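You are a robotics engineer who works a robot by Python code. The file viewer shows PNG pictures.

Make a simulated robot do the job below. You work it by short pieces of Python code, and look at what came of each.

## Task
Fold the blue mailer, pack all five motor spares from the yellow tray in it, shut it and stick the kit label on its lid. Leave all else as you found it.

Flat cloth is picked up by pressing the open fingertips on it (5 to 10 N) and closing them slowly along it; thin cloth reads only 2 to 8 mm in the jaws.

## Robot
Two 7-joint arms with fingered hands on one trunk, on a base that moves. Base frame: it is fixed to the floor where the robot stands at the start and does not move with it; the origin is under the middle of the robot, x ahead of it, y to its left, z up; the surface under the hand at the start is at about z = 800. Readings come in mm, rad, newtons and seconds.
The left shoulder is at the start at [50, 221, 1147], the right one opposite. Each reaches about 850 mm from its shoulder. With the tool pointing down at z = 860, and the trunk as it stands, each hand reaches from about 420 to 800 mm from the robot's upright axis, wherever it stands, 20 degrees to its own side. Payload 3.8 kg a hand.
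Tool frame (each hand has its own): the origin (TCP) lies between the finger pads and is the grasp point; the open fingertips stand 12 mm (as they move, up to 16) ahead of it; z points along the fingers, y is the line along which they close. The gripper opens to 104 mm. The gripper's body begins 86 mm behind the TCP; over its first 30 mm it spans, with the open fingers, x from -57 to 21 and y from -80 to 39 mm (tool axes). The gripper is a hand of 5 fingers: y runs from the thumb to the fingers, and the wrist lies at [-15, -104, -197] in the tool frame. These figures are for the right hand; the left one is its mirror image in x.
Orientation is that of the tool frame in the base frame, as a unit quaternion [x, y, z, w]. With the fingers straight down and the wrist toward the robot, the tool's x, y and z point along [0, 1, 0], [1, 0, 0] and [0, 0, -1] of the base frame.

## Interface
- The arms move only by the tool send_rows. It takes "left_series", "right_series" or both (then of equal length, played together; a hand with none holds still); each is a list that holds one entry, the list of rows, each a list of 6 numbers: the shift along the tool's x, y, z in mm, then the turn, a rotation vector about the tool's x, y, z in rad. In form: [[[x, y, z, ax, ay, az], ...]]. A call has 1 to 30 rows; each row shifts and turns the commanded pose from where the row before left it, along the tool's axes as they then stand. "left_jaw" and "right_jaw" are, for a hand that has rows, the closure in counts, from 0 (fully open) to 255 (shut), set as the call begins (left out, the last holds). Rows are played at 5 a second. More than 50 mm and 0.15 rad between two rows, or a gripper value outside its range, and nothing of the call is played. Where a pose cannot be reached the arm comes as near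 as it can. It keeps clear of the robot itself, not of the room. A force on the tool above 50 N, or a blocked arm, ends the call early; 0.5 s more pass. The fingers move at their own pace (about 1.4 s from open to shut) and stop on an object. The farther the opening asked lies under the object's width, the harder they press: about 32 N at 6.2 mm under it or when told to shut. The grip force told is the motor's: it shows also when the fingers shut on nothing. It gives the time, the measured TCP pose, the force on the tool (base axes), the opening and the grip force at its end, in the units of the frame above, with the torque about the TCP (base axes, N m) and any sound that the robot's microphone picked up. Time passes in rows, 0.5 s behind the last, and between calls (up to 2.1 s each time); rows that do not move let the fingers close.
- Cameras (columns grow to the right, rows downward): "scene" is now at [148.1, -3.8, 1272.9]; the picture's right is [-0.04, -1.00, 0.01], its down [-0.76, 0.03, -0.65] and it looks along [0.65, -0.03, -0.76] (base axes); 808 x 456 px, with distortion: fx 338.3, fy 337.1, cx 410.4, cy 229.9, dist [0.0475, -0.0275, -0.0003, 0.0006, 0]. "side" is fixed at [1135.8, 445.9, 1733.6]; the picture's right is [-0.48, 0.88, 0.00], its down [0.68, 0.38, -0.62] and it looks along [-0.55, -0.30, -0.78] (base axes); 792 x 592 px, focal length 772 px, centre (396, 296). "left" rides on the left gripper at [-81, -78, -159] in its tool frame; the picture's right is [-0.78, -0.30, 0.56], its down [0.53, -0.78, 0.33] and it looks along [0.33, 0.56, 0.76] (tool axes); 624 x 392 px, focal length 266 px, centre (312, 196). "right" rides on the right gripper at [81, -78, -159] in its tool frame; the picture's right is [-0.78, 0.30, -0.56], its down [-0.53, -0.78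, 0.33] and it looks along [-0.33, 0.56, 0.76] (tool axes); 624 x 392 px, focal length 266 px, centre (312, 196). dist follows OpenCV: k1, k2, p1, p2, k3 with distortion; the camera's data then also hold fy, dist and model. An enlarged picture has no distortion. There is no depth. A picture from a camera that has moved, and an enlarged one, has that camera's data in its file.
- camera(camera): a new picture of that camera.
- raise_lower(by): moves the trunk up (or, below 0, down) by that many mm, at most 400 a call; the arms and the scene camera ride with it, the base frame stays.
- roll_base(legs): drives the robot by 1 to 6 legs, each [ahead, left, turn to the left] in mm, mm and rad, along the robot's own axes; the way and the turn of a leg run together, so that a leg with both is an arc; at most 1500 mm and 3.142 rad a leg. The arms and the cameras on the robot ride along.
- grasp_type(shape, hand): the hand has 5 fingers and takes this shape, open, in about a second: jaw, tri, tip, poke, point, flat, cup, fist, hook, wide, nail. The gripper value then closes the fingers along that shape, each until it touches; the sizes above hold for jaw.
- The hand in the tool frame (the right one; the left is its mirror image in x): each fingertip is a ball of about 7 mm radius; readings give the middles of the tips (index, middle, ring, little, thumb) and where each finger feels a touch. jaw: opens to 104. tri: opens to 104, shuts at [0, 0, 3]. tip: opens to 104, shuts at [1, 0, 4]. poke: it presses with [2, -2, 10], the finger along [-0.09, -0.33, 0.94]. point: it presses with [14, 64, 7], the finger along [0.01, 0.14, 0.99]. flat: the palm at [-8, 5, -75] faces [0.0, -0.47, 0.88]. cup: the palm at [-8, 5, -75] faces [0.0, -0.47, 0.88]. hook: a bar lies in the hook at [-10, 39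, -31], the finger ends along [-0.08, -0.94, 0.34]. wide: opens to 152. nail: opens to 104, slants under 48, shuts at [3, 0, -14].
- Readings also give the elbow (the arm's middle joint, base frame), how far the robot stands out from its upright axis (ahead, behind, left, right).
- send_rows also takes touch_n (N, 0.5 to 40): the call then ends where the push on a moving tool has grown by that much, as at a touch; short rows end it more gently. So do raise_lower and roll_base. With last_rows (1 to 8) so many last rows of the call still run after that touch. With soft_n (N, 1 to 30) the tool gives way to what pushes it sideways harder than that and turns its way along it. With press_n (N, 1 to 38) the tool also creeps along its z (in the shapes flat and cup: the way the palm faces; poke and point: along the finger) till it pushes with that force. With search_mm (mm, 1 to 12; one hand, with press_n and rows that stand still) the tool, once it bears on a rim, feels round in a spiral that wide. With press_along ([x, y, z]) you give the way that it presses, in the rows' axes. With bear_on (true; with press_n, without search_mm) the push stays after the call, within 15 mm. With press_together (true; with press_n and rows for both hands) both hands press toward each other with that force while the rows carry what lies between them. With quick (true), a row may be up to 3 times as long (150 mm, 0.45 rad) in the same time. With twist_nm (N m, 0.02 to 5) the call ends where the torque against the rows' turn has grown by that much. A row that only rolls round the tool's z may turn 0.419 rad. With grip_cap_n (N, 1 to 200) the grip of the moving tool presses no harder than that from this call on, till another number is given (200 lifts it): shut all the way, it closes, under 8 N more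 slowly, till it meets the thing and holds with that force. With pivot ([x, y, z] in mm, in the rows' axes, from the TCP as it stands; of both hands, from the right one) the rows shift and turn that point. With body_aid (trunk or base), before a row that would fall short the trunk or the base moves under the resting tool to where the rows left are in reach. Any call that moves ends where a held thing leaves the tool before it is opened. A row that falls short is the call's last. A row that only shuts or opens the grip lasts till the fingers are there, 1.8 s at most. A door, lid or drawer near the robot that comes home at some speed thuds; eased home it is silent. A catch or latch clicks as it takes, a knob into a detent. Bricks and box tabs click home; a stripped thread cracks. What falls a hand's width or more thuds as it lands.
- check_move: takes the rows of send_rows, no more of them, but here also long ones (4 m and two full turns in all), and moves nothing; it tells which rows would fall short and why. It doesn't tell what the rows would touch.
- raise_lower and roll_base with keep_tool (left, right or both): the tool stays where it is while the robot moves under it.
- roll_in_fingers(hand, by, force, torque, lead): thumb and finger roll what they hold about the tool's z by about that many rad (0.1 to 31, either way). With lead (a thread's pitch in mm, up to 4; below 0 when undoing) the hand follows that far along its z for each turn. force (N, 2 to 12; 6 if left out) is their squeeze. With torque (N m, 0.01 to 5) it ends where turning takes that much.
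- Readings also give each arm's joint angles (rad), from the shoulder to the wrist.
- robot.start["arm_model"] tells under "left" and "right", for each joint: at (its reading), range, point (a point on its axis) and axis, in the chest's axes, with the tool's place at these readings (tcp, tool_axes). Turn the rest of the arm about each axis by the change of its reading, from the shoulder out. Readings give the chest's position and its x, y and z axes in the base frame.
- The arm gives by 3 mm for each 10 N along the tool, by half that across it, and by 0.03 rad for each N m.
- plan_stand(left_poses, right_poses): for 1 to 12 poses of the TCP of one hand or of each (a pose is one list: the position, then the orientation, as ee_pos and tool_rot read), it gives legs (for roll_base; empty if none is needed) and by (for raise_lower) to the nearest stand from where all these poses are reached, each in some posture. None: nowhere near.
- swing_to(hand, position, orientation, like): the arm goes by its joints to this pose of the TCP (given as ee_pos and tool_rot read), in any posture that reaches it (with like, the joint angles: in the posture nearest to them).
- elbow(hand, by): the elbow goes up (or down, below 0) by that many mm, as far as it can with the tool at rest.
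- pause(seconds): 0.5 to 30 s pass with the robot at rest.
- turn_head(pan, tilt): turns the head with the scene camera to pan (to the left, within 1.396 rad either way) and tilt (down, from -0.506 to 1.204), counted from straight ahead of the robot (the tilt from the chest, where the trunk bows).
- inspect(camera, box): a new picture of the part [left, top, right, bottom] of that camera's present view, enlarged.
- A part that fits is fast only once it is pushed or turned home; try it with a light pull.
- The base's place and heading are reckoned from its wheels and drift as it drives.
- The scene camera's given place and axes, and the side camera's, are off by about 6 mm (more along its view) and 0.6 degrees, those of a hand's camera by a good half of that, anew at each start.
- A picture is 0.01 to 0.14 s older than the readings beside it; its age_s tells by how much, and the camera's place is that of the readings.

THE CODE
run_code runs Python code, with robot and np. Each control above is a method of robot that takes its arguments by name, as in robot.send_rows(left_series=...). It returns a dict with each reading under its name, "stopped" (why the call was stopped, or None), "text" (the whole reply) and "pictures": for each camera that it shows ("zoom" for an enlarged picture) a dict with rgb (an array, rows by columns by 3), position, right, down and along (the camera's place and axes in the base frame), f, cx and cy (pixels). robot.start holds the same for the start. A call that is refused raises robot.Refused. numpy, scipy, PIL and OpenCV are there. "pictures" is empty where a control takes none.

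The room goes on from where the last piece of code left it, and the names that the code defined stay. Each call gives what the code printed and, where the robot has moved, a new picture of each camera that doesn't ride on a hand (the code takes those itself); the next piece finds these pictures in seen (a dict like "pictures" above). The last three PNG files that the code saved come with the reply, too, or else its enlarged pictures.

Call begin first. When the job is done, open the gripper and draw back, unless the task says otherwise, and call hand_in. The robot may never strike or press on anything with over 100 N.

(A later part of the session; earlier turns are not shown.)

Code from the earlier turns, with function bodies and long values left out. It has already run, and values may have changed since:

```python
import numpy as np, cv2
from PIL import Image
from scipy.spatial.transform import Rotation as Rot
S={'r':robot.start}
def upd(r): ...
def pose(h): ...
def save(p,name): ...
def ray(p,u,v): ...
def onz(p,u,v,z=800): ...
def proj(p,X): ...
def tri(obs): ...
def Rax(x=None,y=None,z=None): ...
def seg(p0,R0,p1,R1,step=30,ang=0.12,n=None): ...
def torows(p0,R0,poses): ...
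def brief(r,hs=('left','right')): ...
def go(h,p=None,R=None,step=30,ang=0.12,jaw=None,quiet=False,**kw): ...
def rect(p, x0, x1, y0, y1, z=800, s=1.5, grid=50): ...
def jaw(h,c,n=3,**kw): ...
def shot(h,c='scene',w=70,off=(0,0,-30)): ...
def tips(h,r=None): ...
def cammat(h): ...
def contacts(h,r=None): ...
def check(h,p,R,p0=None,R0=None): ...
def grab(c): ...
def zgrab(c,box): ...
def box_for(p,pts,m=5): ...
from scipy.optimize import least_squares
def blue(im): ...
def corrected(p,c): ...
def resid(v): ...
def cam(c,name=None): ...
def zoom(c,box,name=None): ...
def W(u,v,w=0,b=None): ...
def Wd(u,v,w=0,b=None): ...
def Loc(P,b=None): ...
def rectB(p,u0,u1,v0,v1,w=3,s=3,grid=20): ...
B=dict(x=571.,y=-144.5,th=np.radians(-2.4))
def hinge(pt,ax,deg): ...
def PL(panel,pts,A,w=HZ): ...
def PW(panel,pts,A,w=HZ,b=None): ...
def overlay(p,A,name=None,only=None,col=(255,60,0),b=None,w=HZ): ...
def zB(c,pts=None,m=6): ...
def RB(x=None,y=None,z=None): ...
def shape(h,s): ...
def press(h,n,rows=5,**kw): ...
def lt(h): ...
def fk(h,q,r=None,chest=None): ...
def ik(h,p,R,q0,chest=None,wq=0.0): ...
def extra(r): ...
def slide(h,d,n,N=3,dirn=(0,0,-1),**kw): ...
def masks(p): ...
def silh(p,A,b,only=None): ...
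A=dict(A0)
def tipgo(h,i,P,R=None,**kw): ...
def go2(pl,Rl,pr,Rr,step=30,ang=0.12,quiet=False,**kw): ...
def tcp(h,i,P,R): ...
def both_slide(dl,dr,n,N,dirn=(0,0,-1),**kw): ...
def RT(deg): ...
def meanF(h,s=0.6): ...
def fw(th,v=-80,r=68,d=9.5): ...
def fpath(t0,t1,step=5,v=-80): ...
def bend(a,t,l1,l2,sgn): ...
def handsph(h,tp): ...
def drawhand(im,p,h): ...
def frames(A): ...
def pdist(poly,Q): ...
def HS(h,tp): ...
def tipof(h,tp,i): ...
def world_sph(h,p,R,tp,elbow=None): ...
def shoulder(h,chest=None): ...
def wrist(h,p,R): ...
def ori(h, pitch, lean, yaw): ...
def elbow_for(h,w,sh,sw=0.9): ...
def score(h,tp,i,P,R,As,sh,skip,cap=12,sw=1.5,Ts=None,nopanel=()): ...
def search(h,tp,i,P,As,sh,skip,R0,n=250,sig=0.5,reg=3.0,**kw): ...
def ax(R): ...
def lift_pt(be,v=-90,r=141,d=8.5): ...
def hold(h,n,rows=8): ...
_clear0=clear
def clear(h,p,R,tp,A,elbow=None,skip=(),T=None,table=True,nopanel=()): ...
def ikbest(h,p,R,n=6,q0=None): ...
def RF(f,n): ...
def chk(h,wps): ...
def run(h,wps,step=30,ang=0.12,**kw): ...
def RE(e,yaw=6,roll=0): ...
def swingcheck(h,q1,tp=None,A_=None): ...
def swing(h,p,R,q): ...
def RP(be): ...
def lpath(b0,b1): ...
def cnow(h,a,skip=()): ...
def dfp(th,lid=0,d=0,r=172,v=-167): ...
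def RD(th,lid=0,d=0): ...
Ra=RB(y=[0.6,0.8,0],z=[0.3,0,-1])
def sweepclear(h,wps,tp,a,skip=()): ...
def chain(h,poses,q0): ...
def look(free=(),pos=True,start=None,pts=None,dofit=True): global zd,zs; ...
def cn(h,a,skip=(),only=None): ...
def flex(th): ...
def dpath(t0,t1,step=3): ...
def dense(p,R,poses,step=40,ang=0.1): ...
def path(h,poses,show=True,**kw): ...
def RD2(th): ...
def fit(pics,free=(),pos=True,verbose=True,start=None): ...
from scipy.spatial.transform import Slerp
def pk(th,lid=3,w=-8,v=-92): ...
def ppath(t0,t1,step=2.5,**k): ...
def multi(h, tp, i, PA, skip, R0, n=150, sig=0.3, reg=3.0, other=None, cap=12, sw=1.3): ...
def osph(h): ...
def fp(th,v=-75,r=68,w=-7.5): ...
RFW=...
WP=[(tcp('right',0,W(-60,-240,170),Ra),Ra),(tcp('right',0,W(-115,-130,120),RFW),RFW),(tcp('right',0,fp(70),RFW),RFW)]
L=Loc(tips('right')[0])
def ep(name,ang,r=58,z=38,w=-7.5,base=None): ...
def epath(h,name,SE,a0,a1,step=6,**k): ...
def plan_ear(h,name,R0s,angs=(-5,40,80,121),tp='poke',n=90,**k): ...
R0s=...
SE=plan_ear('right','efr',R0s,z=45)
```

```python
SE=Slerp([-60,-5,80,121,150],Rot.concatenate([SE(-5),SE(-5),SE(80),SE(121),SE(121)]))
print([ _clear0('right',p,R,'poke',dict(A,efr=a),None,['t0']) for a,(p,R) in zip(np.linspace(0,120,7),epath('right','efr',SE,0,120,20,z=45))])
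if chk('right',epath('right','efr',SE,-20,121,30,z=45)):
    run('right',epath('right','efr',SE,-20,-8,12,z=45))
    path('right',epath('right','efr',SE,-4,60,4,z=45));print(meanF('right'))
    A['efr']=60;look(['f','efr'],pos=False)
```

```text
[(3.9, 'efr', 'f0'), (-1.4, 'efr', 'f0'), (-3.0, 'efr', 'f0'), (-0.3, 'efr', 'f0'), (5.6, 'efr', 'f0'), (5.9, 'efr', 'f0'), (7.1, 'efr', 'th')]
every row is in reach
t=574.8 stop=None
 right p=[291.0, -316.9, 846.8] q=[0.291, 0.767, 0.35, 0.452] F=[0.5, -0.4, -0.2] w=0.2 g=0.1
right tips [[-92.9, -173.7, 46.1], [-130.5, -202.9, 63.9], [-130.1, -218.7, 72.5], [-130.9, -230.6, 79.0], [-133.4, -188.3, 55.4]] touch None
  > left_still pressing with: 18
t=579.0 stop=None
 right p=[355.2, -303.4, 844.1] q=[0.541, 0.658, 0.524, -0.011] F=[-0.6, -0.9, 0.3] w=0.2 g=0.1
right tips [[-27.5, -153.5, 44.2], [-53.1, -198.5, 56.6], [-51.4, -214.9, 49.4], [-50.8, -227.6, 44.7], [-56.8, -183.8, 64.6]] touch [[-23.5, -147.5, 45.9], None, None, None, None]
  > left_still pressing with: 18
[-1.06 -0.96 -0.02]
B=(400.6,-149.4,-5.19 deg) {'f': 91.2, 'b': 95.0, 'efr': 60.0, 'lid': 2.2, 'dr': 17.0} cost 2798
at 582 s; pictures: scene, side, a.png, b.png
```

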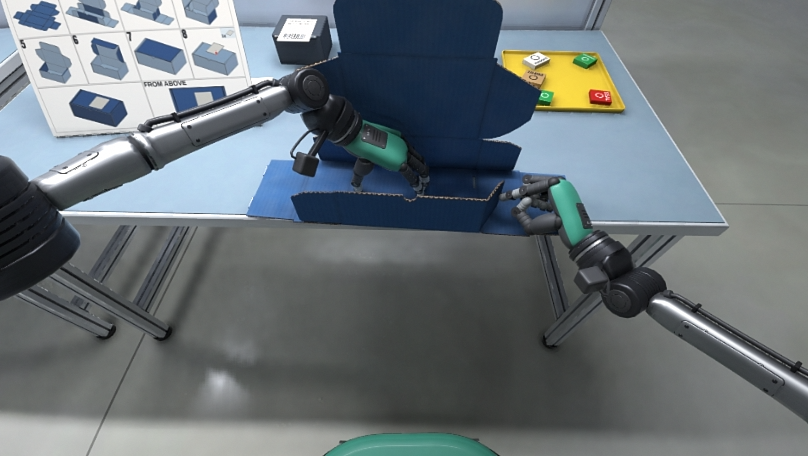

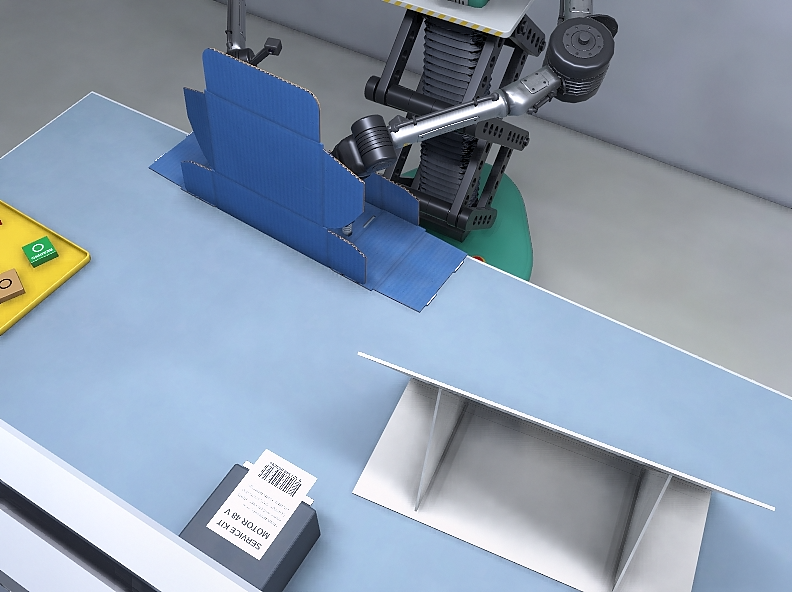

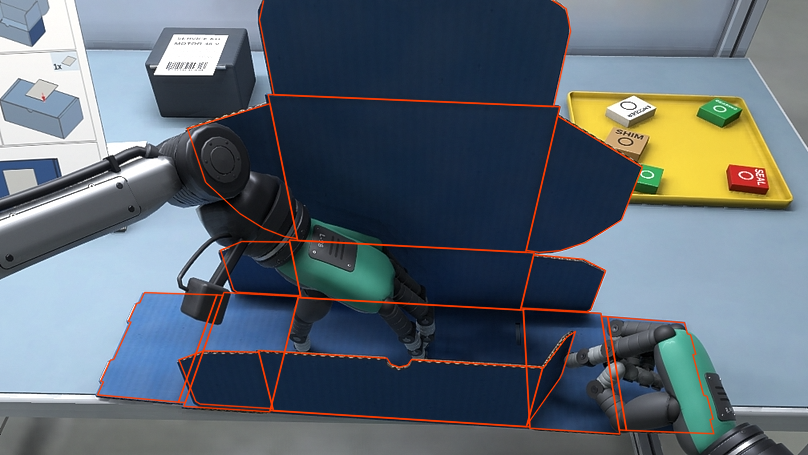

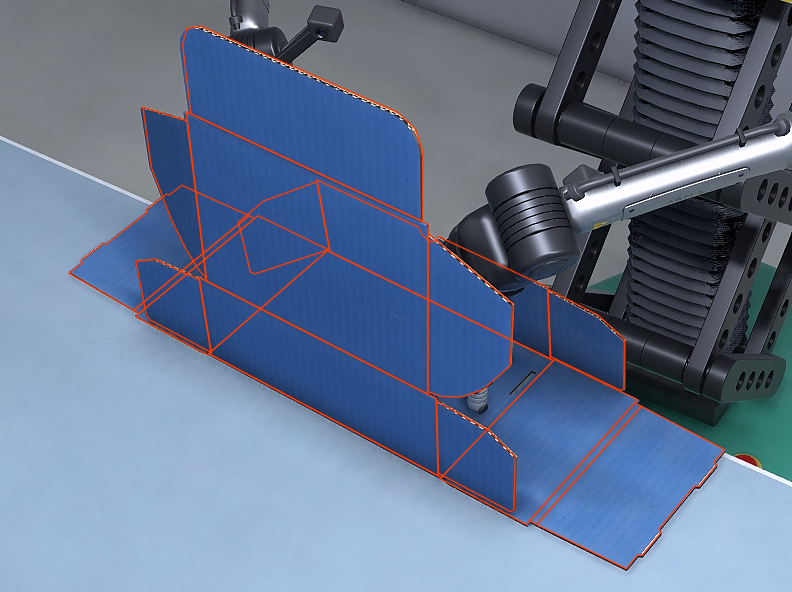

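```python
path('right',epath('right','efr',SE,64,119,4,z=45));print(meanF('right',1))
path('right',[(tcp('right',0,ep('efr',a,z=45),SE(119)),SE(119)) for a in np.linspace(115,70,8)])
def view(c,pts,name,a=None,only=None,m=8,scale=1):
    z=zB(c,pts,m);im=overlay(z,a or A,only=only)
    Image.fromarray(np.hstack([z['rgb'],im])).save(name);return z
A['efr']=91
RIGHT=[W(-85,-60,0),W(-85,-200,0),W(85,-60,100),W(85,-200,100),W(-85,-200,90)]
z=view('scene',RIGHT,'a.png')
cam('right','b.png');
```

```text
t=588.1 stop=None
 right p=[367.8, -248.3, 846.6] q=[0.56, 0.712, 0.329, -0.267] F=[-0.6, -0.9, -0.9] w=0.2 g=0.0
right tips [[-24.6, -98.1, 45.6], [-21.8, -144.0, 68.8], [-19.0, -160.4, 61.8], [-17.0, -173.1, 57.5], [-25.2, -129.7, 77.6]] touch [[-25.0, -90.7, 45.2], None, None, None, None]
  > left_still pressing with: 18
[ 0.15 -0.47 -0.23]
t=591.7 stop=None
 right p=[366.5, -292.0, 844.4] q=[0.563, 0.71, 0.331, -0.264] F=[-0.4, -0.8, -0.6] w=0.2 g=0.0
right tips [[-20.0, -141.3, 44.7], [-19.6, -187.7, 66.7], [-16.9, -204.0, 59.7], [-15.0, -216.8, 55.4], [-23.0, -173.8, 74.3]] touch None
  > left_still pressing with: 18
at 594 s; pictures: scene, side, a.png, b.png
```

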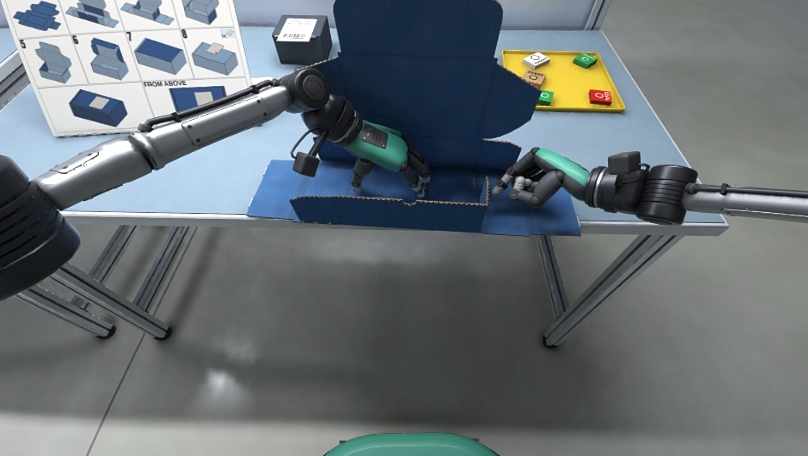

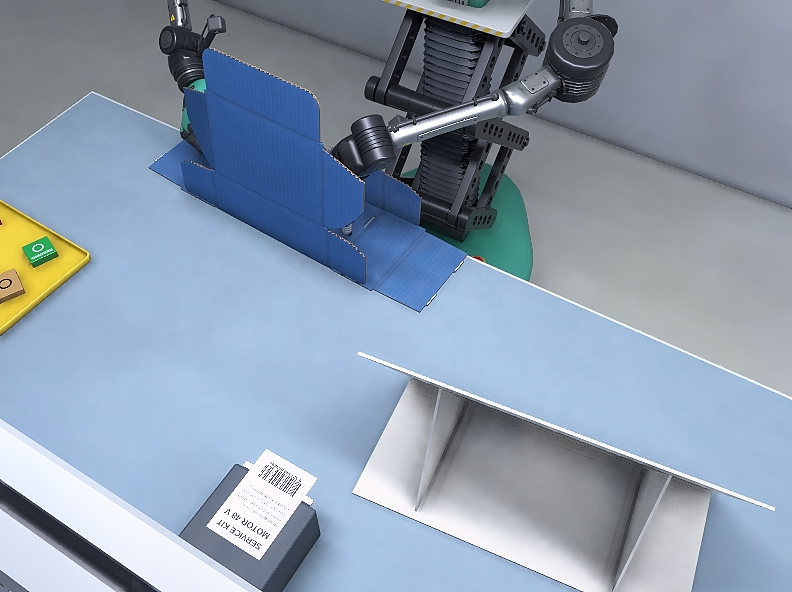

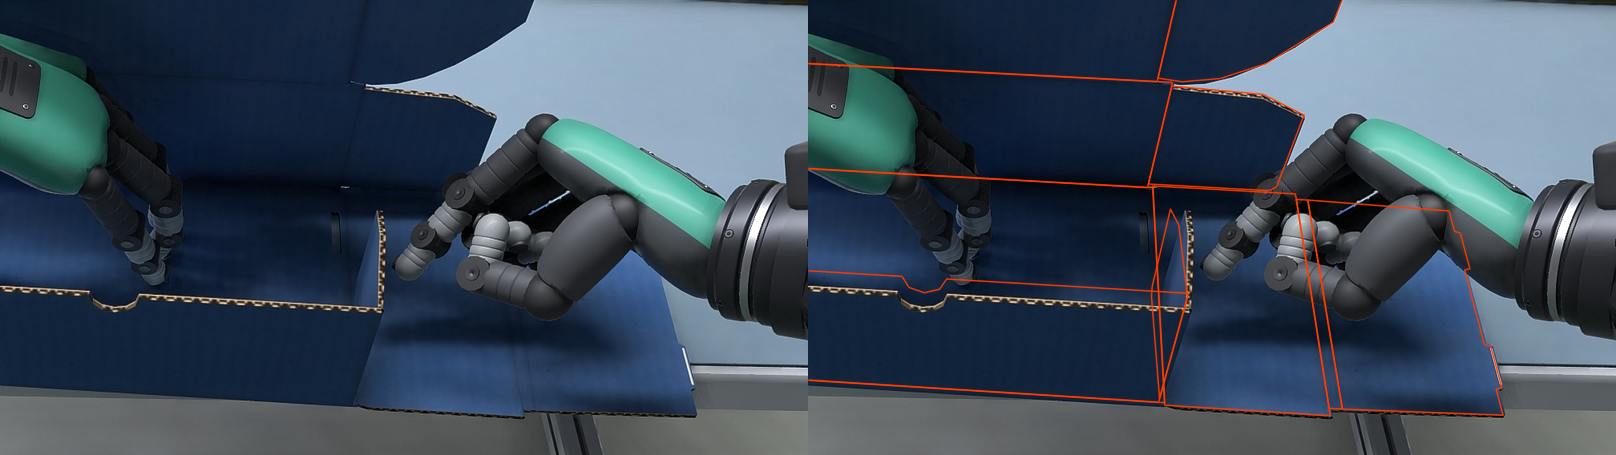

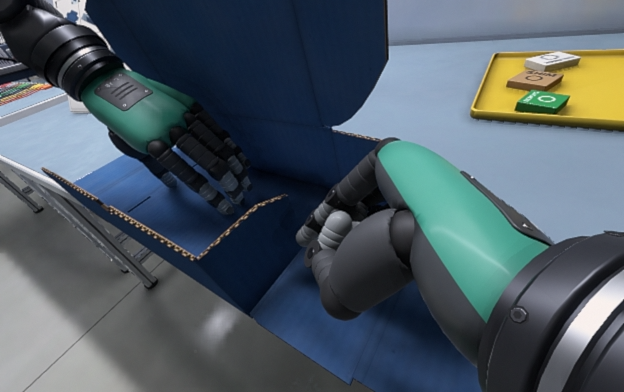

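```python
def pfit(obs,free,pos=False):
    def un(v):
        b=dict(B);k=0
        if pos: b=dict(x=B['x']+v[0],y=B['y']+v[1],th=B['th']+v[2]/200);k=3
        return dict(A,**{n:A[n]+x for n,x in zip(free,v[k:])}),b
    def f(v):
        a,b=un(v);return np.concatenate([proj(p,PW(k,[pt],a,b=b))[0]-uv for p,k,pt,uv in obs])
    s=least_squares(f,np.zeros(3*pos+len(free)),diff_step=None,x_scale=1.0);a,b=un(s.x);A.update(a);B.update(b)
    print({k:round(float(A[k]),1) for k in free},'B=(%.1f,%.1f,%.2f)'%(B['x'],B['y'],np.degrees(B['th'])),'res',s.fun.round(1))
pfit([(z,'f',(-157,-117.5),(380,309)),(z,'f',(-157,10),(90,293)),(z,'f',(-157,-10),(139,297)),(z,'efr',(-139.5,-189.5),(377,212))],['f','efr'])
print(cn('left',A,only=['f','efl']))
```

```text
{'f': 84.2, 'efr': 86.6} B=(400.6,-149.4,-5.19) res [ 1.   1.3  1.7 -0.  -2.3 -1.3  0.3 -3.3]
(51.6, 'f', 'th')
at 594 s; pictures: none, as the robot has not moved
```

```python
R0s=[RB(y=[0.95,0.26,0.15],z=[-0.25,0.8,-0.5]),RB(y=[0.95,0.26,0.15],z=[-0.15,0.78,-0.6]),RB(y=[0.9,0,0.3],z=[0.1,0.8,-0.55]),RB(y=[0.8,-0.2,0.5],z=[0.4,0.8,-0.4])]
A['b']=93
SEb=plan_ear('right','ebr',R0s,z=45,r=60)
print([ _clear0('right',p,R,'poke',dict(A,ebr=a),None,['t0']) for a,(p,R) in zip(np.linspace(0,120,7),epath('right','ebr',SEb,0,120,20,z=45,r=60))])
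WP=[(tcp('right',0,W(0,-225,55),SEb(0)),SEb(0)),(tcp('right',0,W(100,-222,50),SEb(0)),SEb(0)),(tcp('right',0,ep('ebr',-14,z=45,r=60),SEb(0)),SEb(0))]
print(sweepclear('right',WP,'poke',A))
ok=chk('right',WP+epath('right','ebr',SEb,0,121,30,z=45,r=60))
```

```text
-5 (6.5, (12.4, 'ebr', 't4'), 583, 48, 'other', 153) x[-0.25, 0.45, 0.86] y[0.95, 0.29, 0.12] z[-0.2, 0.84, -0.5]
40 (7.0, (12.1, 'ebr', 'f0'), 523, 33, 'other', 134) x[-0.28, 0.55, 0.79] y[0.95, 0.28, 0.13] z[-0.15, 0.78, -0.6]
80 (6.8, (7.0, 'ebr', 'f0'), 458, 10, 'other', 98) x[-0.26, 0.55, 0.79] y[0.96, 0.05, 0.28] z[0.11, 0.83, -0.54]
121 (-8.1, (-7.8, 'efr', 't4'), 448, 30, 'other', 57) x[-0.36, 0.57, 0.74] y[0.84, -0.14, 0.52] z[0.4, 0.81, -0.43]
[(11.3, 'ebr', 'th'), (12.5, 'ebr', 'th'), (11.9, 'ebr', 'f0'), (9.1, 'ebr', 'f0'), (6.2, 'ebr', 'f0'), (2.8, 'ebr', 'f0'), (-8.1, 'efr', 't4')]
(4.3, 'ebr', 'th', [97.0, -177.0, 47.0])
every row is in reach
at 596 s; pictures: scene, side
```

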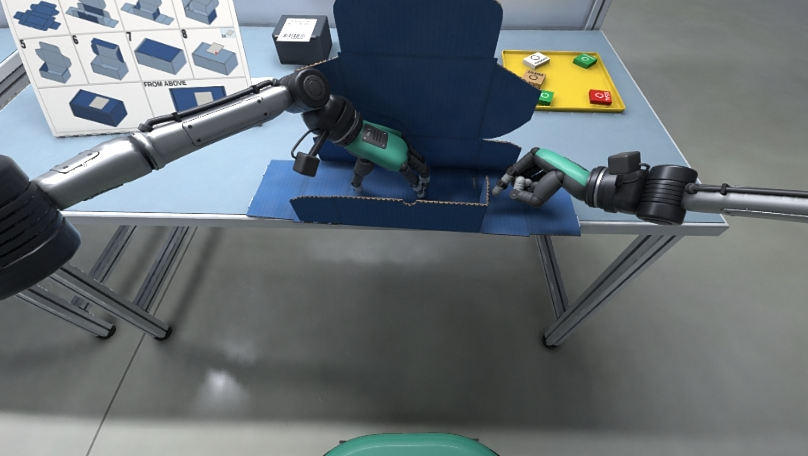

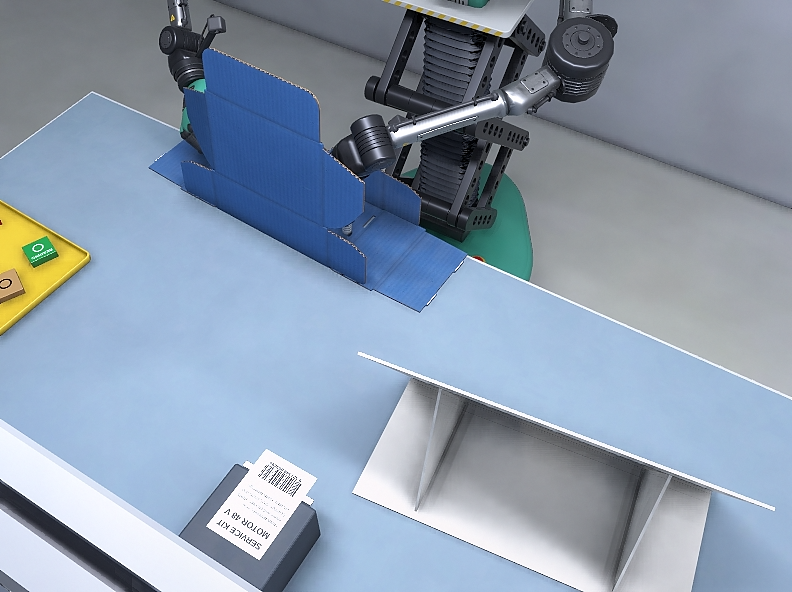

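```python
SE2=lambda a: SEb(min(a,95))
run('right',WP,step=20)
path('right',epath('right','ebr',SE2,-6,60,4,z=45,r=60));print(meanF('right'))
A['ebr']=60;z=view('scene',RIGHT,'a.png')
path('right',epath('right','ebr',SE2,64,120,4,z=45,r=60));print(meanF('right',1))
path('right',[(tcp('right',0,ep('ebr',a,z=45,r=60),SE2(120)),SE2(120)) for a in np.linspace(115,75,8)])
p,R=pose('right');go('right',p+Wd(-20,-50,10),quiet=True)
A['ebr']=90;z=view('scene',RIGHT,'b.png');cam('right','c.png');
```

```text
t=601.3 stop=None
 right p=[480.5, -335.8, 846.5] q=[0.524, 0.695, 0.348, -0.348] F=[0.8, 0.3, -0.6] w=0.2 g=0.1
right tips [[97.2, -174.5, 47.2], [103.5, -223.3, 62.1], [106.7, -238.2, 52.7], [109.1, -250.0, 46.4], [99.8, -211.0, 72.0]] touch None
  > left_still pressing with: 18
t=605.4 stop=None
 right p=[411.5, -312.2, 843.6] q=[0.565, 0.685, 0.375, -0.267] F=[1.3, -2.1, 0.2] w=0.2 g=0.0
right tips [[19.6, -159.1, 43.5], [24.3, -205.4, 62.2], [26.3, -221.3, 53.9], [27.7, -233.7, 48.6], [19.4, -191.8, 71.3]] touch [[16.9, -154.6, 44.7], None, None, None, None]
  > left_still pressing with: 18
[-0.08 -1.47  0.05]
t=611.4 stop=None
 right p=[411.3, -249.9, 844.6] q=[0.588, 0.641, 0.455, -0.188] F=[-0.8, -1.7, -0.3] w=0.2 g=0.0
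right tips [[19.9, -95.3, 44.5], [7.7, -143.1, 59.7], [8.1, -158.7, 50.8], [8.1, -170.9, 44.9], [6.1, -129.4, 69.9]] touch [[23.4, -87.2, 44.0], None, None, None, None]
  > left_still pressing with: 18
[-0.54 -0.94  0.1 ]
t=615.1 stop=None
 right p=[407.2, -293.9, 842.1] q=[0.584, 0.641, 0.462, -0.187] F=[-1.0, 0.4, 0.1] w=0.2 g=0.1
right tips [[20.5, -139.6, 42.9], [7.5, -187.5, 56.6], [8.1, -203.0, 47.5], [8.1, -215.1, 41.5], [5.7, -173.8, 67.0]] touch None
  > left_still pressing with: 18
at 618 s; pictures: scene, side, a.png, b.png, c.png
```

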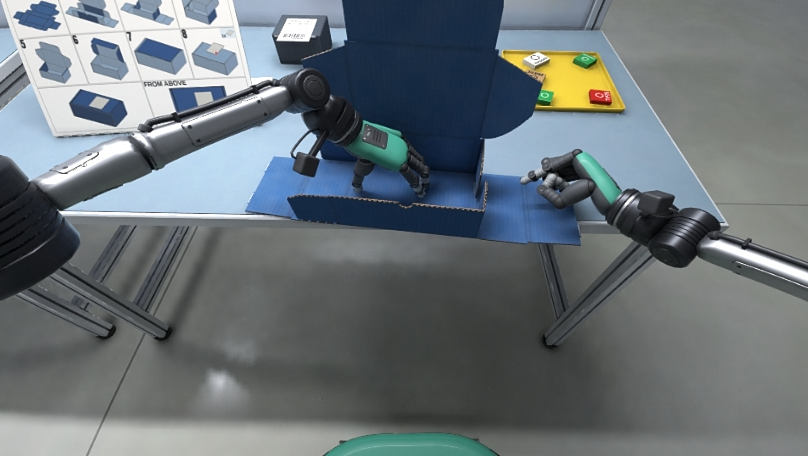

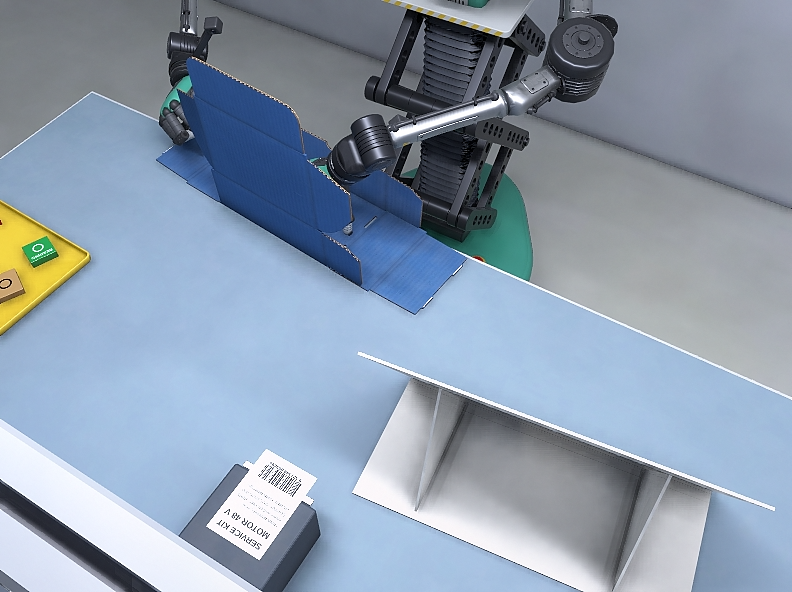

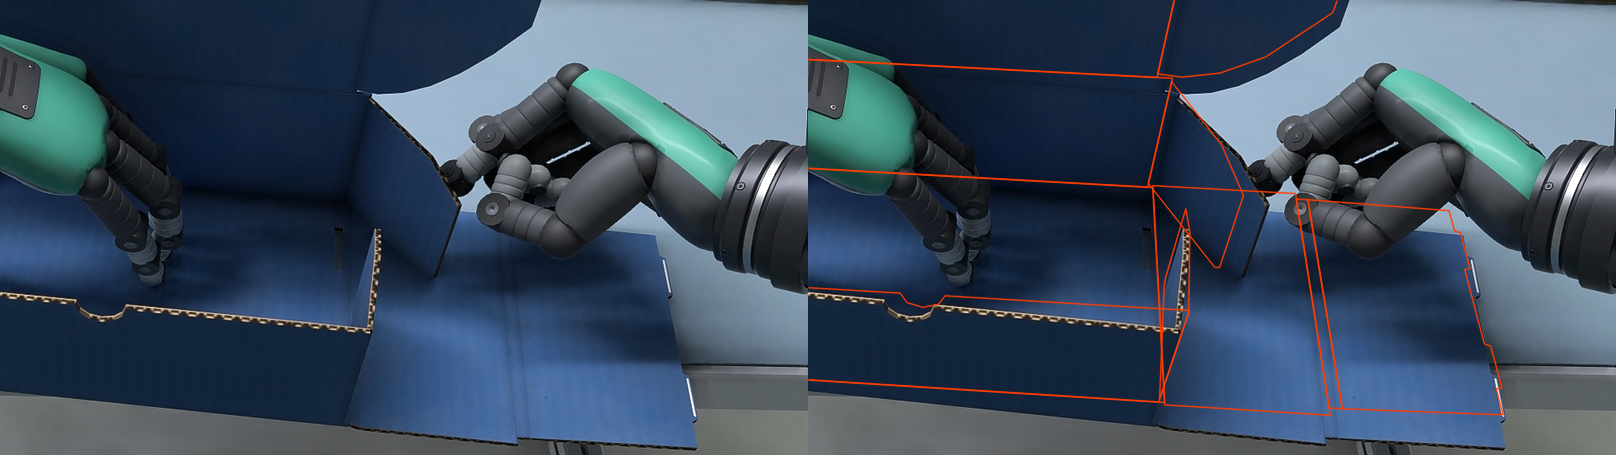

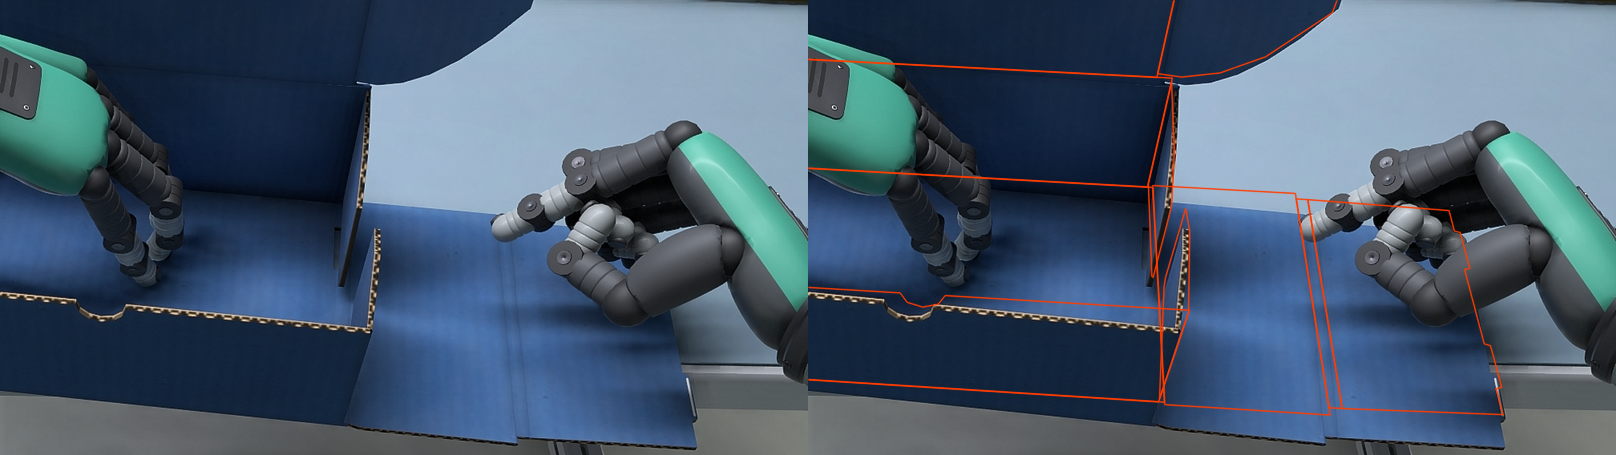

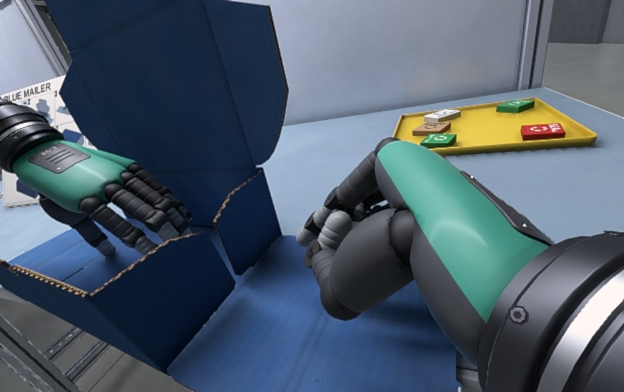

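```python
A.update(b=87);B['th']-=np.radians(3);B['x']-=4
look(['b','lid','f','dr'])
pfit([(z,'f',(-157,-117.5),(369,329)),(z,'f',(-157,10),(77,303)),(z,'f',(-157,-10),(126,307)),(z,'efr',(-139.5,-189.5),(378,230)),(z,'ebr',(139.5,-189.5),(359,208)),(z,'ebr',(83,-189.5),(341,282)),(z,'ebr',(155,-117.5),(368,87))],['f','efr','ebr','b'])
z=view('scene',RIGHT,'c.png')
lt('left')
```

```text
B=(393.2,-147.6,-8.19 deg) {'f': 89.0, 'b': 80.2, 'efr': 86.6, 'ebr': 90.0, 'lid': 10.9, 'dr': 21.0} cost 2391
{'f': 84.9, 'efr': 85.2, 'ebr': 92.1, 'b': 87.4} B=(393.2,-147.6,-8.19) res [ 0.4  1.9  1.1 -1.4 -2.9 -0.8  0.1 -0.9  0.2 -3.  -0.2  3.7  1.3  2.2]
left tips [[3.4, -16.4, 8.8], [20.3, -15.3, 10.8], [36.2, -15.4, 17.1], [47.7, -11.4, 38.1], [1.9, 101.4, 10.3]] touch [[3.8, -15.8, 2.2], [17.8, -18.8, 2.5], None, None, [-1.7, 106.7, 2.9]]
at 624 s; pictures: a.png, b.png, c.png
```

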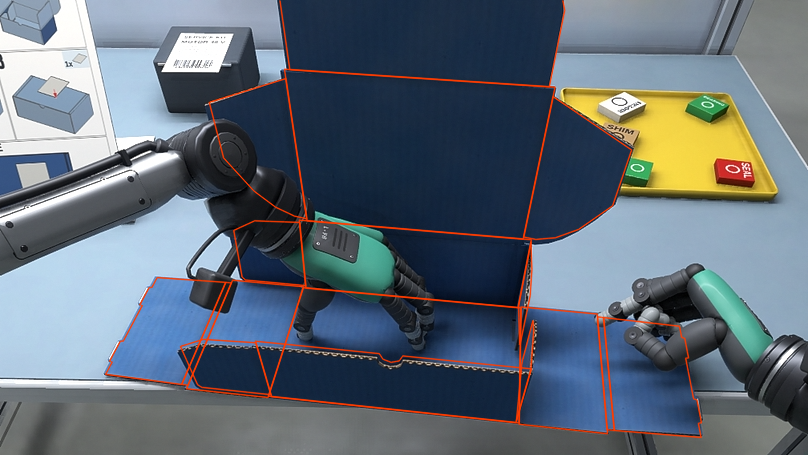

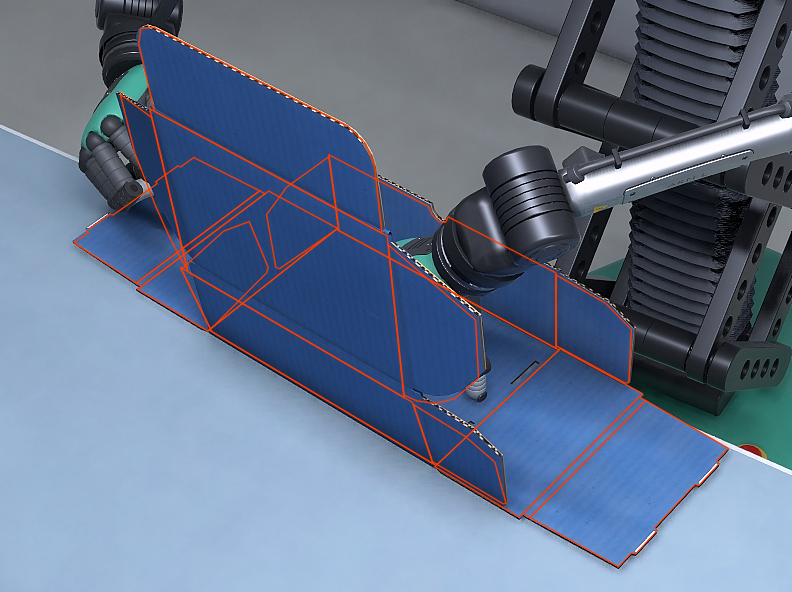

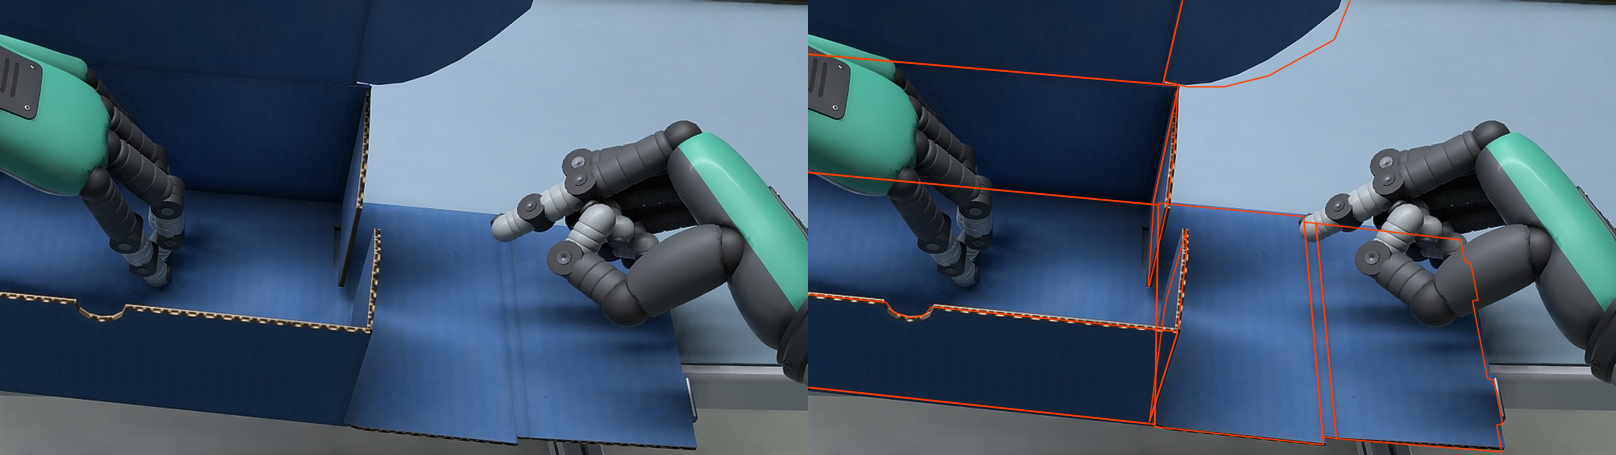

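```python
A.update(b=86.5,lid=1.5,dr=18,f=85)
p,R=pose('left');go('left',p+Wd(-8,0,100),quiet=True)
def mirR(R):
    M=np.diag([1,-1,1.]);Z=Rot.from_rotvec([0,0,B['th']]).as_matrix()
    return Rot.from_matrix(Z@M@Z.T@R.as_matrix()@np.diag([-1,1,1.]))
RaL=mirR(RB(y=[0.6,0.8,0],z=[0.3,0,-1]))
go('left',W(-60,240,160),RaL);shape('left','poke')
RHr=ori('right',0,8,0)
WP=[(tcp('right',0,W(-20,-215,150),Ra),Ra),(W(-12,-120,150),ori('right',0,15,10))]
if chk('right',WP): run('right',WP)
shape('right','jaw')
WP=[(tcp('right',0,W(-10,26,115),RHr),RHr),(tcp('right',0,W(-4,26,20),RHr),RHr)]
print(sweepclear('right',WP,'jaw',A),S['r']['right_joint angles']);ok=chk('right',WP)
```

```text
t=629.9 stop=None
 left p=[368.7, 100.3, 963.0] q=[0.961, 0.234, 0.134, 0.055] F=[0.6, 0.0, 1.0] w=94.7 g=0.0
every row is in reach
t=636.3 stop=None
 right p=[362.4, -265.5, 950.6] q=[0.158, 0.978, -0.023, 0.131] F=[0.3, 1.3, 1.0] w=0.2 g=0.1
right tips [[-15.1, -119.8, 147.2], [-17.8, -125.0, 198.3], [-5.3, -129.7, 210.4], [3.3, -133.1, 220.3], [-31.2, -120.7, 188.5]] touch None
(8.9, 'base', 't0', [1.0, -29.0, 23.0]) [2.211, 0.93, -2.162, 1.929, -1.323, 0.62, 2.663]
every row is in reach
at 637 s; pictures: scene, side
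```

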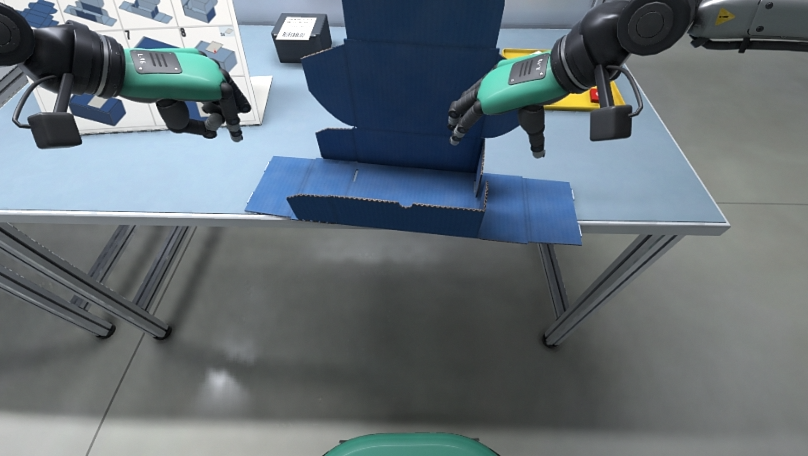

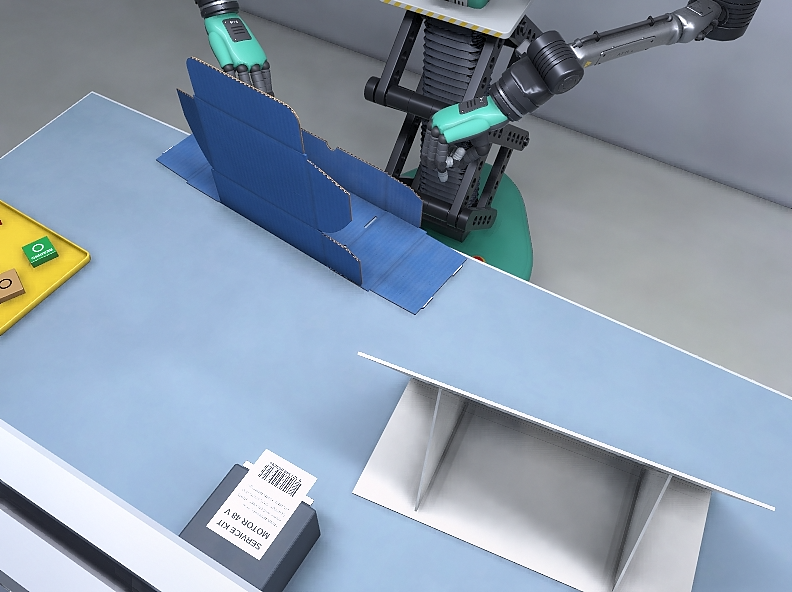

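```python
r=upd(robot.roll_base(legs=[[50,0,0]],keep_tool='both')); extra(r); print(r['robot x, y, heading'],r['stopped']);BODY=r['robot x, y, heading'][:2]
run('right',WP)
tipgo('right',0,W(-4,26,3),RHr,step=3,touch_n=3,quiet=True);hold('right',25)
look(['lid'])
dZ=Rot.from_rotvec([0,0,B['th']-np.radians(-5.19)])
SEl=lambda a,Z=dZ: mirR(Z*SE(a))
SEbl=lambda a,Z=dZ: mirR(Z*SEb(min(a,95)))
WPl=[(tcp('left',0,W(-130,220,110),SEl(0)),SEl(0))]+epath('left','efl',SEl,-20,-8,12,z=45)
print(sweepclear('left',WPl,'poke',A),S['r']['left_joint angles'])
ok=chk('left',WPl+epath('left','efl',SEl,0,121,30,z=45))
```

```text
[-110.7, -141.8, -0.002] None
t=642.3 stop=None
 right p=[389.6, -177.6, 823.1] q=[0.072, 0.995, -0.004, 0.067] F=[1.3, -1.1, 0.2] w=96.1 g=0.1
right tips [[-5.6, 28.0, 19.6], [11.7, 29.0, 20.6], [27.9, 29.6, 27.2], [40.8, 27.1, 47.5], [0.7, -90.1, 21.8]] touch None
t=646.8 stop=None
 right p=[392.1, -178.6, 811.2] q=[0.073, 0.994, 0.007, 0.08] F=[-3.4, -4.2, 26.3] w=100.5 g=0.0
right tips [[-1.5, 26.2, 8.6], [14.9, 26.9, 10.1], [30.4, 28.9, 17.4], [42.9, 25.8, 37.9], [3.1, -92.1, 8.6]] touch [[-2.0, 26.8, 2.8], [12.3, 30.8, 3.2], None, None, [2.2, -93.6, 1.9]]
B=(393.2,-147.6,-8.19 deg) {'f': 85.0, 'b': 86.5, 'efr': 85.2, 'ebr': 92.1, 'lid': 1.9, 'dr': 18.0} cost 2318
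(6.0, 'efl', 't0', [-98.0, 177.0, 47.0]) [1.335, 1.478, -1.203, 2.096, 1.805, -0.771, -0.677]
every row is in reach
at 647 s; pictures: scene, side, a.png, b.png
```

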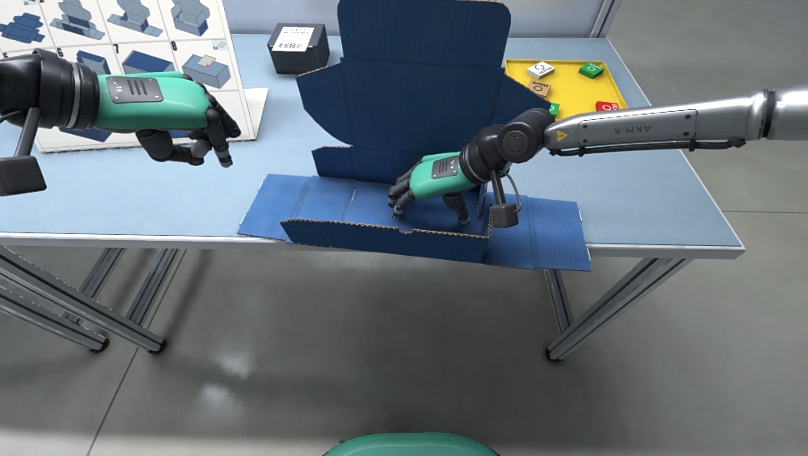

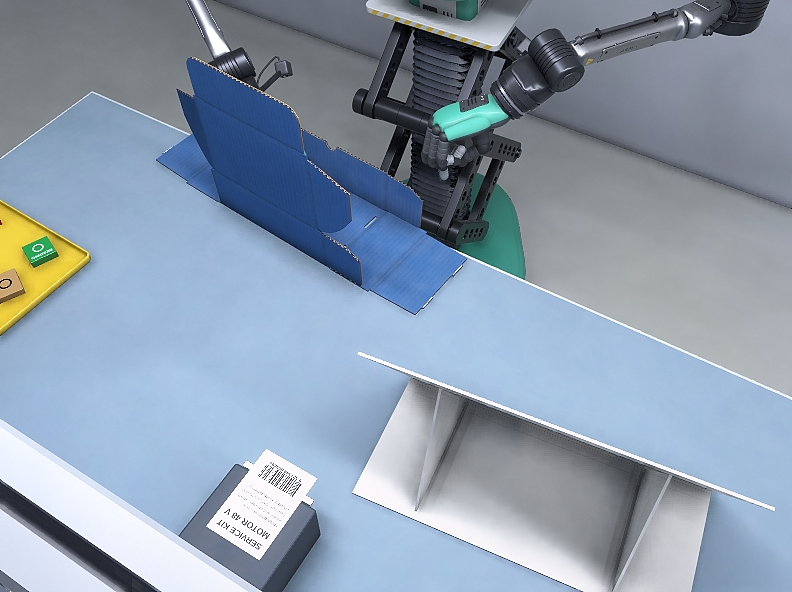

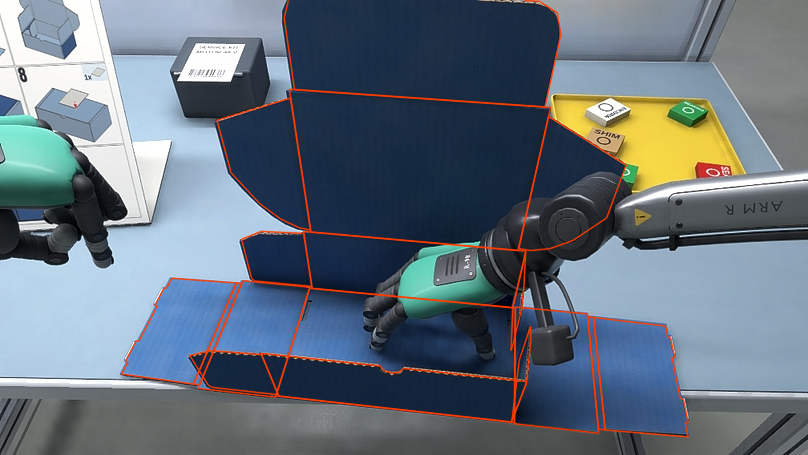

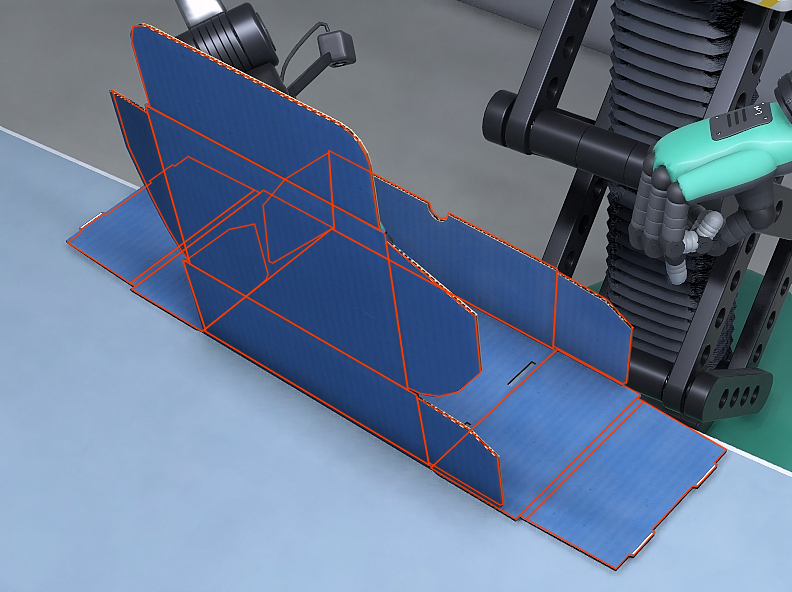

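```python
cl=[_clear0('left',p,R,'poke',dict(A,efl=a),None,['t0'],nopanel=('efl',)) for a,(p,R) in zip(np.linspace(0,120,13),epath('left','efl',SEl,0,120,10,z=45))];print(cl)
if min(c[0] for c in cl)>3:
    run('left',WPl)
    path('left',epath('left','efl',SEl,-4,121,4,z=45));print(meanF('left',1))
    path('left',[(tcp('left',0,ep('efl',a,z=45),SEl(119)),SEl(119)) for a in np.linspace(115,70,8)])
    A['efl']=88
    LEFT=[W(-85,60,0),W(-85,200,0),W(85,60,100),W(85,200,100),W(-85,200,90)]
    z=view('scene',LEFT,'a.png');z2=view('side',LEFT,'b.png')
```

```text
[(41.8, 'f', 'f0'), (38.1, 'sl', 'th'), (34.0, 'sl', 'th'), (31.9, 'sl', 'th'), (32.0, 'sl', 'th'), (33.9, 'sl', 'th'), (31.3, 'il', 'f3'), (25.0, 'tl', 'f3'), (18.9, 'sl', 'f3'), (24.2, 'sl', 'f3'), (24.9, 'f', 'th'), (22.6, 'f', 'th'), (20.8, 'f', 'th')]
t=651.8 stop=None
 left p=[323.6, 41.5, 847.2] q=[0.797, 0.201, 0.405, 0.4] F=[0.7, -0.4, 0.5] w=0.0 g=0.1
left tips [[-94.9, 174.0, 44.7], [-132.2, 202.5, 65.5], [-131.5, 219.2, 73.5], [-130.7, 230.8, 79.6], [-133.9, 189.4, 56.1]] touch None
  > right_still pressing with: 25
t=659.9 stop=None
 left p=[382.7, -45.6, 851.4] q=[0.775, 0.475, -0.306, 0.283] F=[1.2, 0.0, 0.0] w=0.0 g=0.1
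left tips [[-24.9, 96.1, 51.0], [-20.9, 141.1, 74.7], [-18.8, 158.0, 67.3], [-16.9, 169.8, 62.0], [-25.6, 127.2, 81.5]] touch [[-24.2, 87.9, 49.1], None, None, None, None]
  > right_still pressing with: 25
[0.47 0.33 0.09]
t=663.4 stop=None
 left p=[388.0, 3.4, 850.6] q=[0.774, 0.473, -0.3, 0.296] F=[-0.2, 0.3, -1.1] w=0.0 g=0.0
left tips [[-27.1, 145.2, 49.9], [-23.6, 190.7, 73.4], [-21.5, 207.5, 65.9], [-19.6, 219.3, 60.5], [-28.3, 176.8, 80.3]] touch None
  > right_still pressing with: 25
at 666 s; pictures: scene, side, a.png, b.png
```

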